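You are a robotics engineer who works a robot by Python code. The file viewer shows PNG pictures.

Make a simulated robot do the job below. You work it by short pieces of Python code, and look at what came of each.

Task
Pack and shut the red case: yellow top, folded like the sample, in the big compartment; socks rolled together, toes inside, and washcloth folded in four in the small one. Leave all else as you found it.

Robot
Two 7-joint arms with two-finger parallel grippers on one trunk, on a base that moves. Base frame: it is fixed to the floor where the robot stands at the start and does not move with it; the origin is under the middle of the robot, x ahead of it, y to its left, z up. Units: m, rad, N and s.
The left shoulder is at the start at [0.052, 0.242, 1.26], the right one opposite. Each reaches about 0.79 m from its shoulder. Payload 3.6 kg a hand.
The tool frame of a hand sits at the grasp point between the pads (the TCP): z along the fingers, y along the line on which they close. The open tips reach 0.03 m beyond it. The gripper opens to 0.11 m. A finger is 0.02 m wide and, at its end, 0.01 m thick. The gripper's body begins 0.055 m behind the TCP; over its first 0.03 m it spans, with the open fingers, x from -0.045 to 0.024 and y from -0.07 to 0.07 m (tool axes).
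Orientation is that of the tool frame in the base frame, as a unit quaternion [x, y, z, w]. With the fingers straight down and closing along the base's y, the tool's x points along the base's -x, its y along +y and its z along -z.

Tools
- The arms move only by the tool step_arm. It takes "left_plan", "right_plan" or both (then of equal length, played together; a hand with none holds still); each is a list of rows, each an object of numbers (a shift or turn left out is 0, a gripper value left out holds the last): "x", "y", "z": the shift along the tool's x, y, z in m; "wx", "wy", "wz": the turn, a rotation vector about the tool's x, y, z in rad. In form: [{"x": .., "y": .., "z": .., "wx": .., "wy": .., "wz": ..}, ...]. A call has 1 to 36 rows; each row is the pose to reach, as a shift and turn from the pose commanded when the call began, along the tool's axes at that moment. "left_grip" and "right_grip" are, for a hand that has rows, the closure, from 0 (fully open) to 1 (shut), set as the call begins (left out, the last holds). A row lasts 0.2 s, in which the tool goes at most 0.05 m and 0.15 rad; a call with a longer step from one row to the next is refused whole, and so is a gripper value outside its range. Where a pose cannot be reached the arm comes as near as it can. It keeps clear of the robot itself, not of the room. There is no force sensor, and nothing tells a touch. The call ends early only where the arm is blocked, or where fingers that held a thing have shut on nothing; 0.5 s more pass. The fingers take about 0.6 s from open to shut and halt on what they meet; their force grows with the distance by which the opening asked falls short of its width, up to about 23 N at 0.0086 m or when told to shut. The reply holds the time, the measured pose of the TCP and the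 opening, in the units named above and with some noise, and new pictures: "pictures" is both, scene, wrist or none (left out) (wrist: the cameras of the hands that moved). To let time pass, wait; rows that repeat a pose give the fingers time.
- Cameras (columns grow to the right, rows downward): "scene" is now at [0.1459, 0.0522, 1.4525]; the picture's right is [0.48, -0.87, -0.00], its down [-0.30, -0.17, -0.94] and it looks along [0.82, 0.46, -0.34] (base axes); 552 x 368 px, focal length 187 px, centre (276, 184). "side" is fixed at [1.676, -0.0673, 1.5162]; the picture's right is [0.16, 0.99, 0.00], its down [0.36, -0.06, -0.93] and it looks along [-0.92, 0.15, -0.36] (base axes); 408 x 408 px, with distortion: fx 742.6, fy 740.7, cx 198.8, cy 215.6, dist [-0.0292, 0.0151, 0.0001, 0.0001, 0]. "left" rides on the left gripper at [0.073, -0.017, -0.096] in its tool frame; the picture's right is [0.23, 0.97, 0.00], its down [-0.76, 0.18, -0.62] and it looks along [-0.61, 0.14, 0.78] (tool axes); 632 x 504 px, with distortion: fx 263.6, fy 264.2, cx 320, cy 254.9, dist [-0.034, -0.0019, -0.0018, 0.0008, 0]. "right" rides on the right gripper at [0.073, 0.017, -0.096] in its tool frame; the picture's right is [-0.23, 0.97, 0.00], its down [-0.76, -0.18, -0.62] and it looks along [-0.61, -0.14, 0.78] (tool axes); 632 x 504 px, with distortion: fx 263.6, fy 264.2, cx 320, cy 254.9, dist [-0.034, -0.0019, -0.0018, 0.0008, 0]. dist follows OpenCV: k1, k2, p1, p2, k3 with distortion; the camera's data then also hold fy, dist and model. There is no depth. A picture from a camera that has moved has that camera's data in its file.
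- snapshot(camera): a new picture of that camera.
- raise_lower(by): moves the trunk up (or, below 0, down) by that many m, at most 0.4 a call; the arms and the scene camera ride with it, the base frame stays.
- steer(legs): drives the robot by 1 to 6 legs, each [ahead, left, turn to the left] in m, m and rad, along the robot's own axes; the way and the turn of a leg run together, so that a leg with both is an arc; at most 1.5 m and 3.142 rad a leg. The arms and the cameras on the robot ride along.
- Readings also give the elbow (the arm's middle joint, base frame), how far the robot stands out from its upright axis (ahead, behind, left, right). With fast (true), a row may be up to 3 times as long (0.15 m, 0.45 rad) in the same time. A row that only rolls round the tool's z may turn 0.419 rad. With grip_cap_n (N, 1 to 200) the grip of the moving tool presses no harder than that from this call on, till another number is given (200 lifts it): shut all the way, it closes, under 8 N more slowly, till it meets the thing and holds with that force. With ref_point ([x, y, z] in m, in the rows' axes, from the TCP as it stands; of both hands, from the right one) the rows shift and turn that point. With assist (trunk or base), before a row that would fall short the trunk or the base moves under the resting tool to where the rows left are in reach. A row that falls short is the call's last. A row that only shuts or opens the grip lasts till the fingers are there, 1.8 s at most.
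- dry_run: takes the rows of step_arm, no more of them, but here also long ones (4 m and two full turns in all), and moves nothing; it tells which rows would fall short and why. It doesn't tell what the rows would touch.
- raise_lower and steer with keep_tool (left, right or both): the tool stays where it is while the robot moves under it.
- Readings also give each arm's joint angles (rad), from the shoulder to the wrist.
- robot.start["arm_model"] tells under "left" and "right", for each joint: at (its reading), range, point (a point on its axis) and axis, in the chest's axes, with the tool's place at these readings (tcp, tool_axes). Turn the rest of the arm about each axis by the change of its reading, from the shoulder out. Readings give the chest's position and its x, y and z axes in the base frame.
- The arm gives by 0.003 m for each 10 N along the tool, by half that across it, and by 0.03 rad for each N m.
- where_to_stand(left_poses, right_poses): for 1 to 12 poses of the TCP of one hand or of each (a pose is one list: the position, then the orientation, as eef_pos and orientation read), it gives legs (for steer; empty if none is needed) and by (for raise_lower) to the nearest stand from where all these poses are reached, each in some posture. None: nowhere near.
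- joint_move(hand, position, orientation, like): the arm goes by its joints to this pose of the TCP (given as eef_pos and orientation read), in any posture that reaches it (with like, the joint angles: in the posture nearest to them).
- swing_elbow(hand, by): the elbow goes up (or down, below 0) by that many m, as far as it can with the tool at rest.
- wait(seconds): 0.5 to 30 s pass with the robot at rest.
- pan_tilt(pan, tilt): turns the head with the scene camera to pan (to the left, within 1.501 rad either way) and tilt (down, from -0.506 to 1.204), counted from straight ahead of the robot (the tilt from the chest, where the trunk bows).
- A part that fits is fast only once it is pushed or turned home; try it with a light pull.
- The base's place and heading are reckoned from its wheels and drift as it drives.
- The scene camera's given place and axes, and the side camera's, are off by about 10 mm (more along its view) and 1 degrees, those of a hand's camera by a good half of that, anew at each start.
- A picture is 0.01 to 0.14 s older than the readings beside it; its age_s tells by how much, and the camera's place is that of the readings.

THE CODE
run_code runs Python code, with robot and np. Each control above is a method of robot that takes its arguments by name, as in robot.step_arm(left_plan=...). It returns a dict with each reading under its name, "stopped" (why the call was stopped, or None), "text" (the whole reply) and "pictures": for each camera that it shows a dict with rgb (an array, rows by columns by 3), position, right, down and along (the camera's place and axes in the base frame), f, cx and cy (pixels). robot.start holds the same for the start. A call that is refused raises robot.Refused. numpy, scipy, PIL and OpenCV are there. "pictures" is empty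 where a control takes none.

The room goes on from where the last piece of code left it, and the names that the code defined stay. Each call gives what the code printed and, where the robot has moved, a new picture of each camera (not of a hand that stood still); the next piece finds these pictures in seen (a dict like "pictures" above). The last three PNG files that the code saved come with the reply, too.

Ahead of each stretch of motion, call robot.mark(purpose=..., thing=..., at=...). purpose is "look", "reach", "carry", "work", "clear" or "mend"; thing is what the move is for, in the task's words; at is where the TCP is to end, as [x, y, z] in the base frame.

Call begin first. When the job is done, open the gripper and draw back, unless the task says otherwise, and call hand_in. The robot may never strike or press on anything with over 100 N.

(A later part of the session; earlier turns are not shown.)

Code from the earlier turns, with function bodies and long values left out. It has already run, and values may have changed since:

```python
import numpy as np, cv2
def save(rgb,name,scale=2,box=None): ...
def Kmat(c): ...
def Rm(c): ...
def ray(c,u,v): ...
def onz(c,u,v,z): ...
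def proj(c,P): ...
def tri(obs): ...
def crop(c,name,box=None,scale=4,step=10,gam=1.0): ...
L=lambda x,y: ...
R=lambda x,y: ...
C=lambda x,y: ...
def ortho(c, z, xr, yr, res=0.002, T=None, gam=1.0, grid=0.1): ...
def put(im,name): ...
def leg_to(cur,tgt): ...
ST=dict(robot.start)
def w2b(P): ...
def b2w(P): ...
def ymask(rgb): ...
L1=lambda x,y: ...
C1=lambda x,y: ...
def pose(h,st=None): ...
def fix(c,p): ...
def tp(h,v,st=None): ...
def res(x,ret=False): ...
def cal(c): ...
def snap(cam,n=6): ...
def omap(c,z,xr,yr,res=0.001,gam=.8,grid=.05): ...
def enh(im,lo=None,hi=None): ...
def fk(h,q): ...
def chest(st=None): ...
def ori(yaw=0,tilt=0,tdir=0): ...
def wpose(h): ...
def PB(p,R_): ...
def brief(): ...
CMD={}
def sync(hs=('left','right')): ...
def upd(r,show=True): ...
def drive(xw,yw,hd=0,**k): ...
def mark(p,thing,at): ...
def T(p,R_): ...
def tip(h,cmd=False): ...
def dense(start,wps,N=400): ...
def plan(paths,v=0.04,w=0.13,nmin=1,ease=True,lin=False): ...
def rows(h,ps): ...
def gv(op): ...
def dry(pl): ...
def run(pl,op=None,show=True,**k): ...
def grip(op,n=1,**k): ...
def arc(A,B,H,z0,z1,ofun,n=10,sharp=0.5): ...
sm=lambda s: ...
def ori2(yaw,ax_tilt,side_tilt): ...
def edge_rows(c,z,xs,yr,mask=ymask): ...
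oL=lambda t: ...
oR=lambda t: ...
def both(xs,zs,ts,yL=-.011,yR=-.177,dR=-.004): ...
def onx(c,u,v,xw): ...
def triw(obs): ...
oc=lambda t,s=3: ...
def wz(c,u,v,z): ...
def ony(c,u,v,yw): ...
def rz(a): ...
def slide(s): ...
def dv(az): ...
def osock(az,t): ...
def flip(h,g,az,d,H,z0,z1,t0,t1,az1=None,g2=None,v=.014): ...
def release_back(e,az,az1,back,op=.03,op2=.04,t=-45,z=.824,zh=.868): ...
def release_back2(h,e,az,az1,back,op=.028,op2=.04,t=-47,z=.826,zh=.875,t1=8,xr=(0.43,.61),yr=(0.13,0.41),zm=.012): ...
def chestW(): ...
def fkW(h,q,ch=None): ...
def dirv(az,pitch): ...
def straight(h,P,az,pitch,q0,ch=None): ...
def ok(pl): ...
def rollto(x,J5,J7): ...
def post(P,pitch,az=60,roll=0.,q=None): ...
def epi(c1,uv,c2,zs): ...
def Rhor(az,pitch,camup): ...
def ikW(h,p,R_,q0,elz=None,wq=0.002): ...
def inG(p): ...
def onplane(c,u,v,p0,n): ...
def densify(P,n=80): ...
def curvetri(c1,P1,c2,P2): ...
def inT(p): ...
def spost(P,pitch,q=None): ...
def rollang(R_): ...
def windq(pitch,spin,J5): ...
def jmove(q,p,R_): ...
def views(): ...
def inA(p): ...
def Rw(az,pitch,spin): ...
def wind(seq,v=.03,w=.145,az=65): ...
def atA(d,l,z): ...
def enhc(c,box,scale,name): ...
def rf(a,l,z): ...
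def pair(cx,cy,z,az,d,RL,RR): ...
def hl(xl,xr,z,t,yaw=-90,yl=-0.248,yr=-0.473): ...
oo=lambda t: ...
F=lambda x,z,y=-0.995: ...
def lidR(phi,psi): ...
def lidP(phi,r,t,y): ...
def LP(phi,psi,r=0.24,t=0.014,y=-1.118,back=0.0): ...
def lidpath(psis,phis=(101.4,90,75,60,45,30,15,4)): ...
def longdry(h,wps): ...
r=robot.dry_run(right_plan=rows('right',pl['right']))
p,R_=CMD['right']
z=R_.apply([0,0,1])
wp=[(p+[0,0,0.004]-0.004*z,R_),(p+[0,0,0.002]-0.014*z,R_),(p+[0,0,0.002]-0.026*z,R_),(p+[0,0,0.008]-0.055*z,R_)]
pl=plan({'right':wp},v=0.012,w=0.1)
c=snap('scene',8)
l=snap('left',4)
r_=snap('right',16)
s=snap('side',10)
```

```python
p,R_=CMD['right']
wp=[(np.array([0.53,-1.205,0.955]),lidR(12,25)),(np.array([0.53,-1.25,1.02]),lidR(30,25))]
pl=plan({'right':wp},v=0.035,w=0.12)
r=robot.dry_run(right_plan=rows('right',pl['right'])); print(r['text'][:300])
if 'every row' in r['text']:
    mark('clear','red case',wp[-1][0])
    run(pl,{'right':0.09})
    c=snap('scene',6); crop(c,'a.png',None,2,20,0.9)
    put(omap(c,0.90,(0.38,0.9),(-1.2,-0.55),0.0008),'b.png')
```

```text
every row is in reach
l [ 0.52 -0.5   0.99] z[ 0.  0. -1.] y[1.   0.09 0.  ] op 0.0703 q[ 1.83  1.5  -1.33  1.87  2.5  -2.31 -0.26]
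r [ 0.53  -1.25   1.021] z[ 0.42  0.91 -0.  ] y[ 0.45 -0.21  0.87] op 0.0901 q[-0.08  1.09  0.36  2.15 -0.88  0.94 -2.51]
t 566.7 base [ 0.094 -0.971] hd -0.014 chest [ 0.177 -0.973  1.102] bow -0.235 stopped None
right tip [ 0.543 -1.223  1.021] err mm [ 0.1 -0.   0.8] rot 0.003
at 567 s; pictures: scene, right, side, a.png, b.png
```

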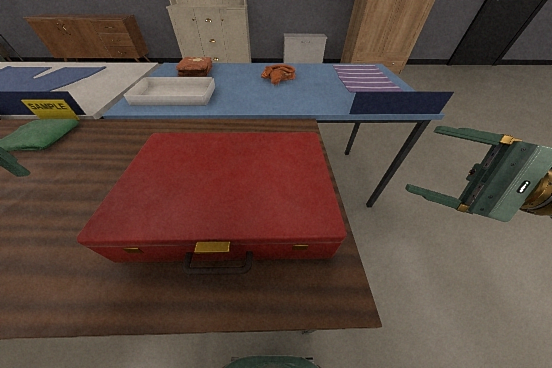

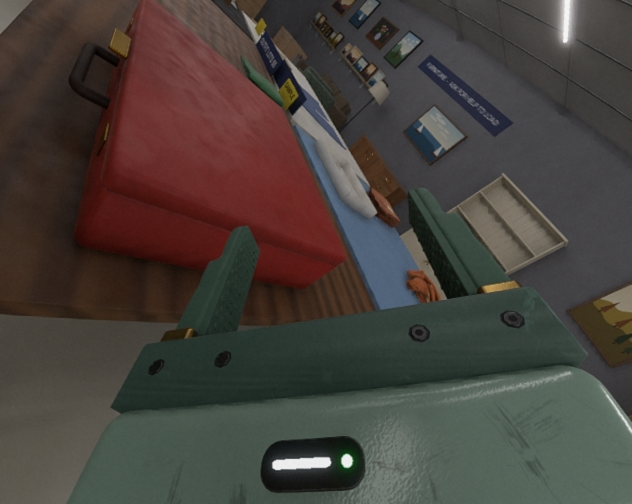

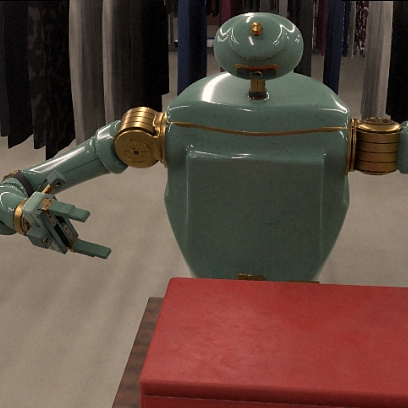

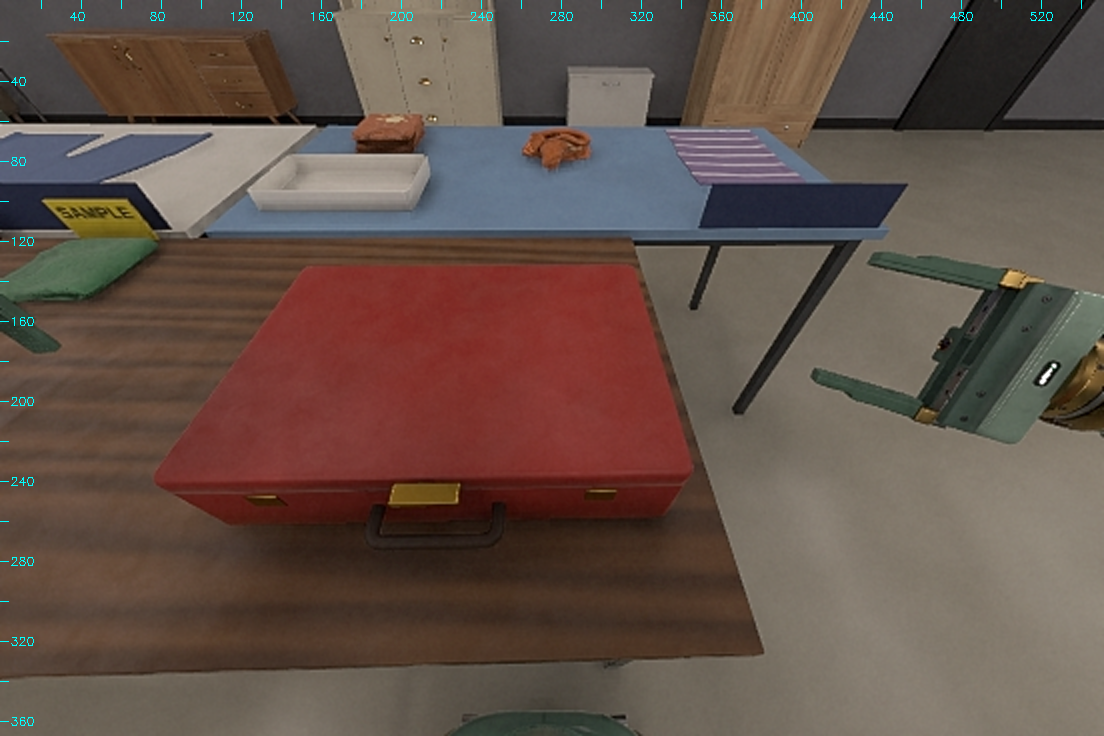

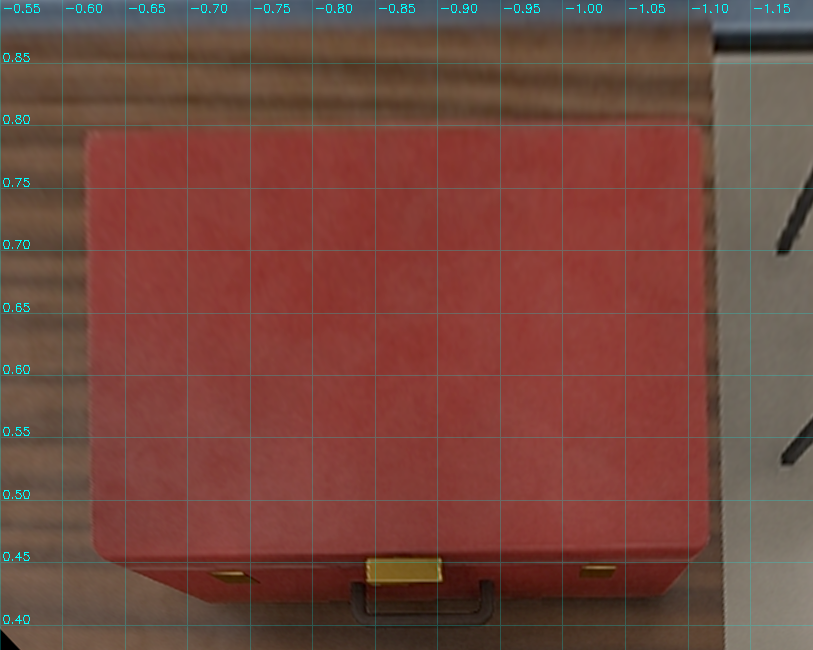

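Request:
hand_in()

```text
Handed in.
```

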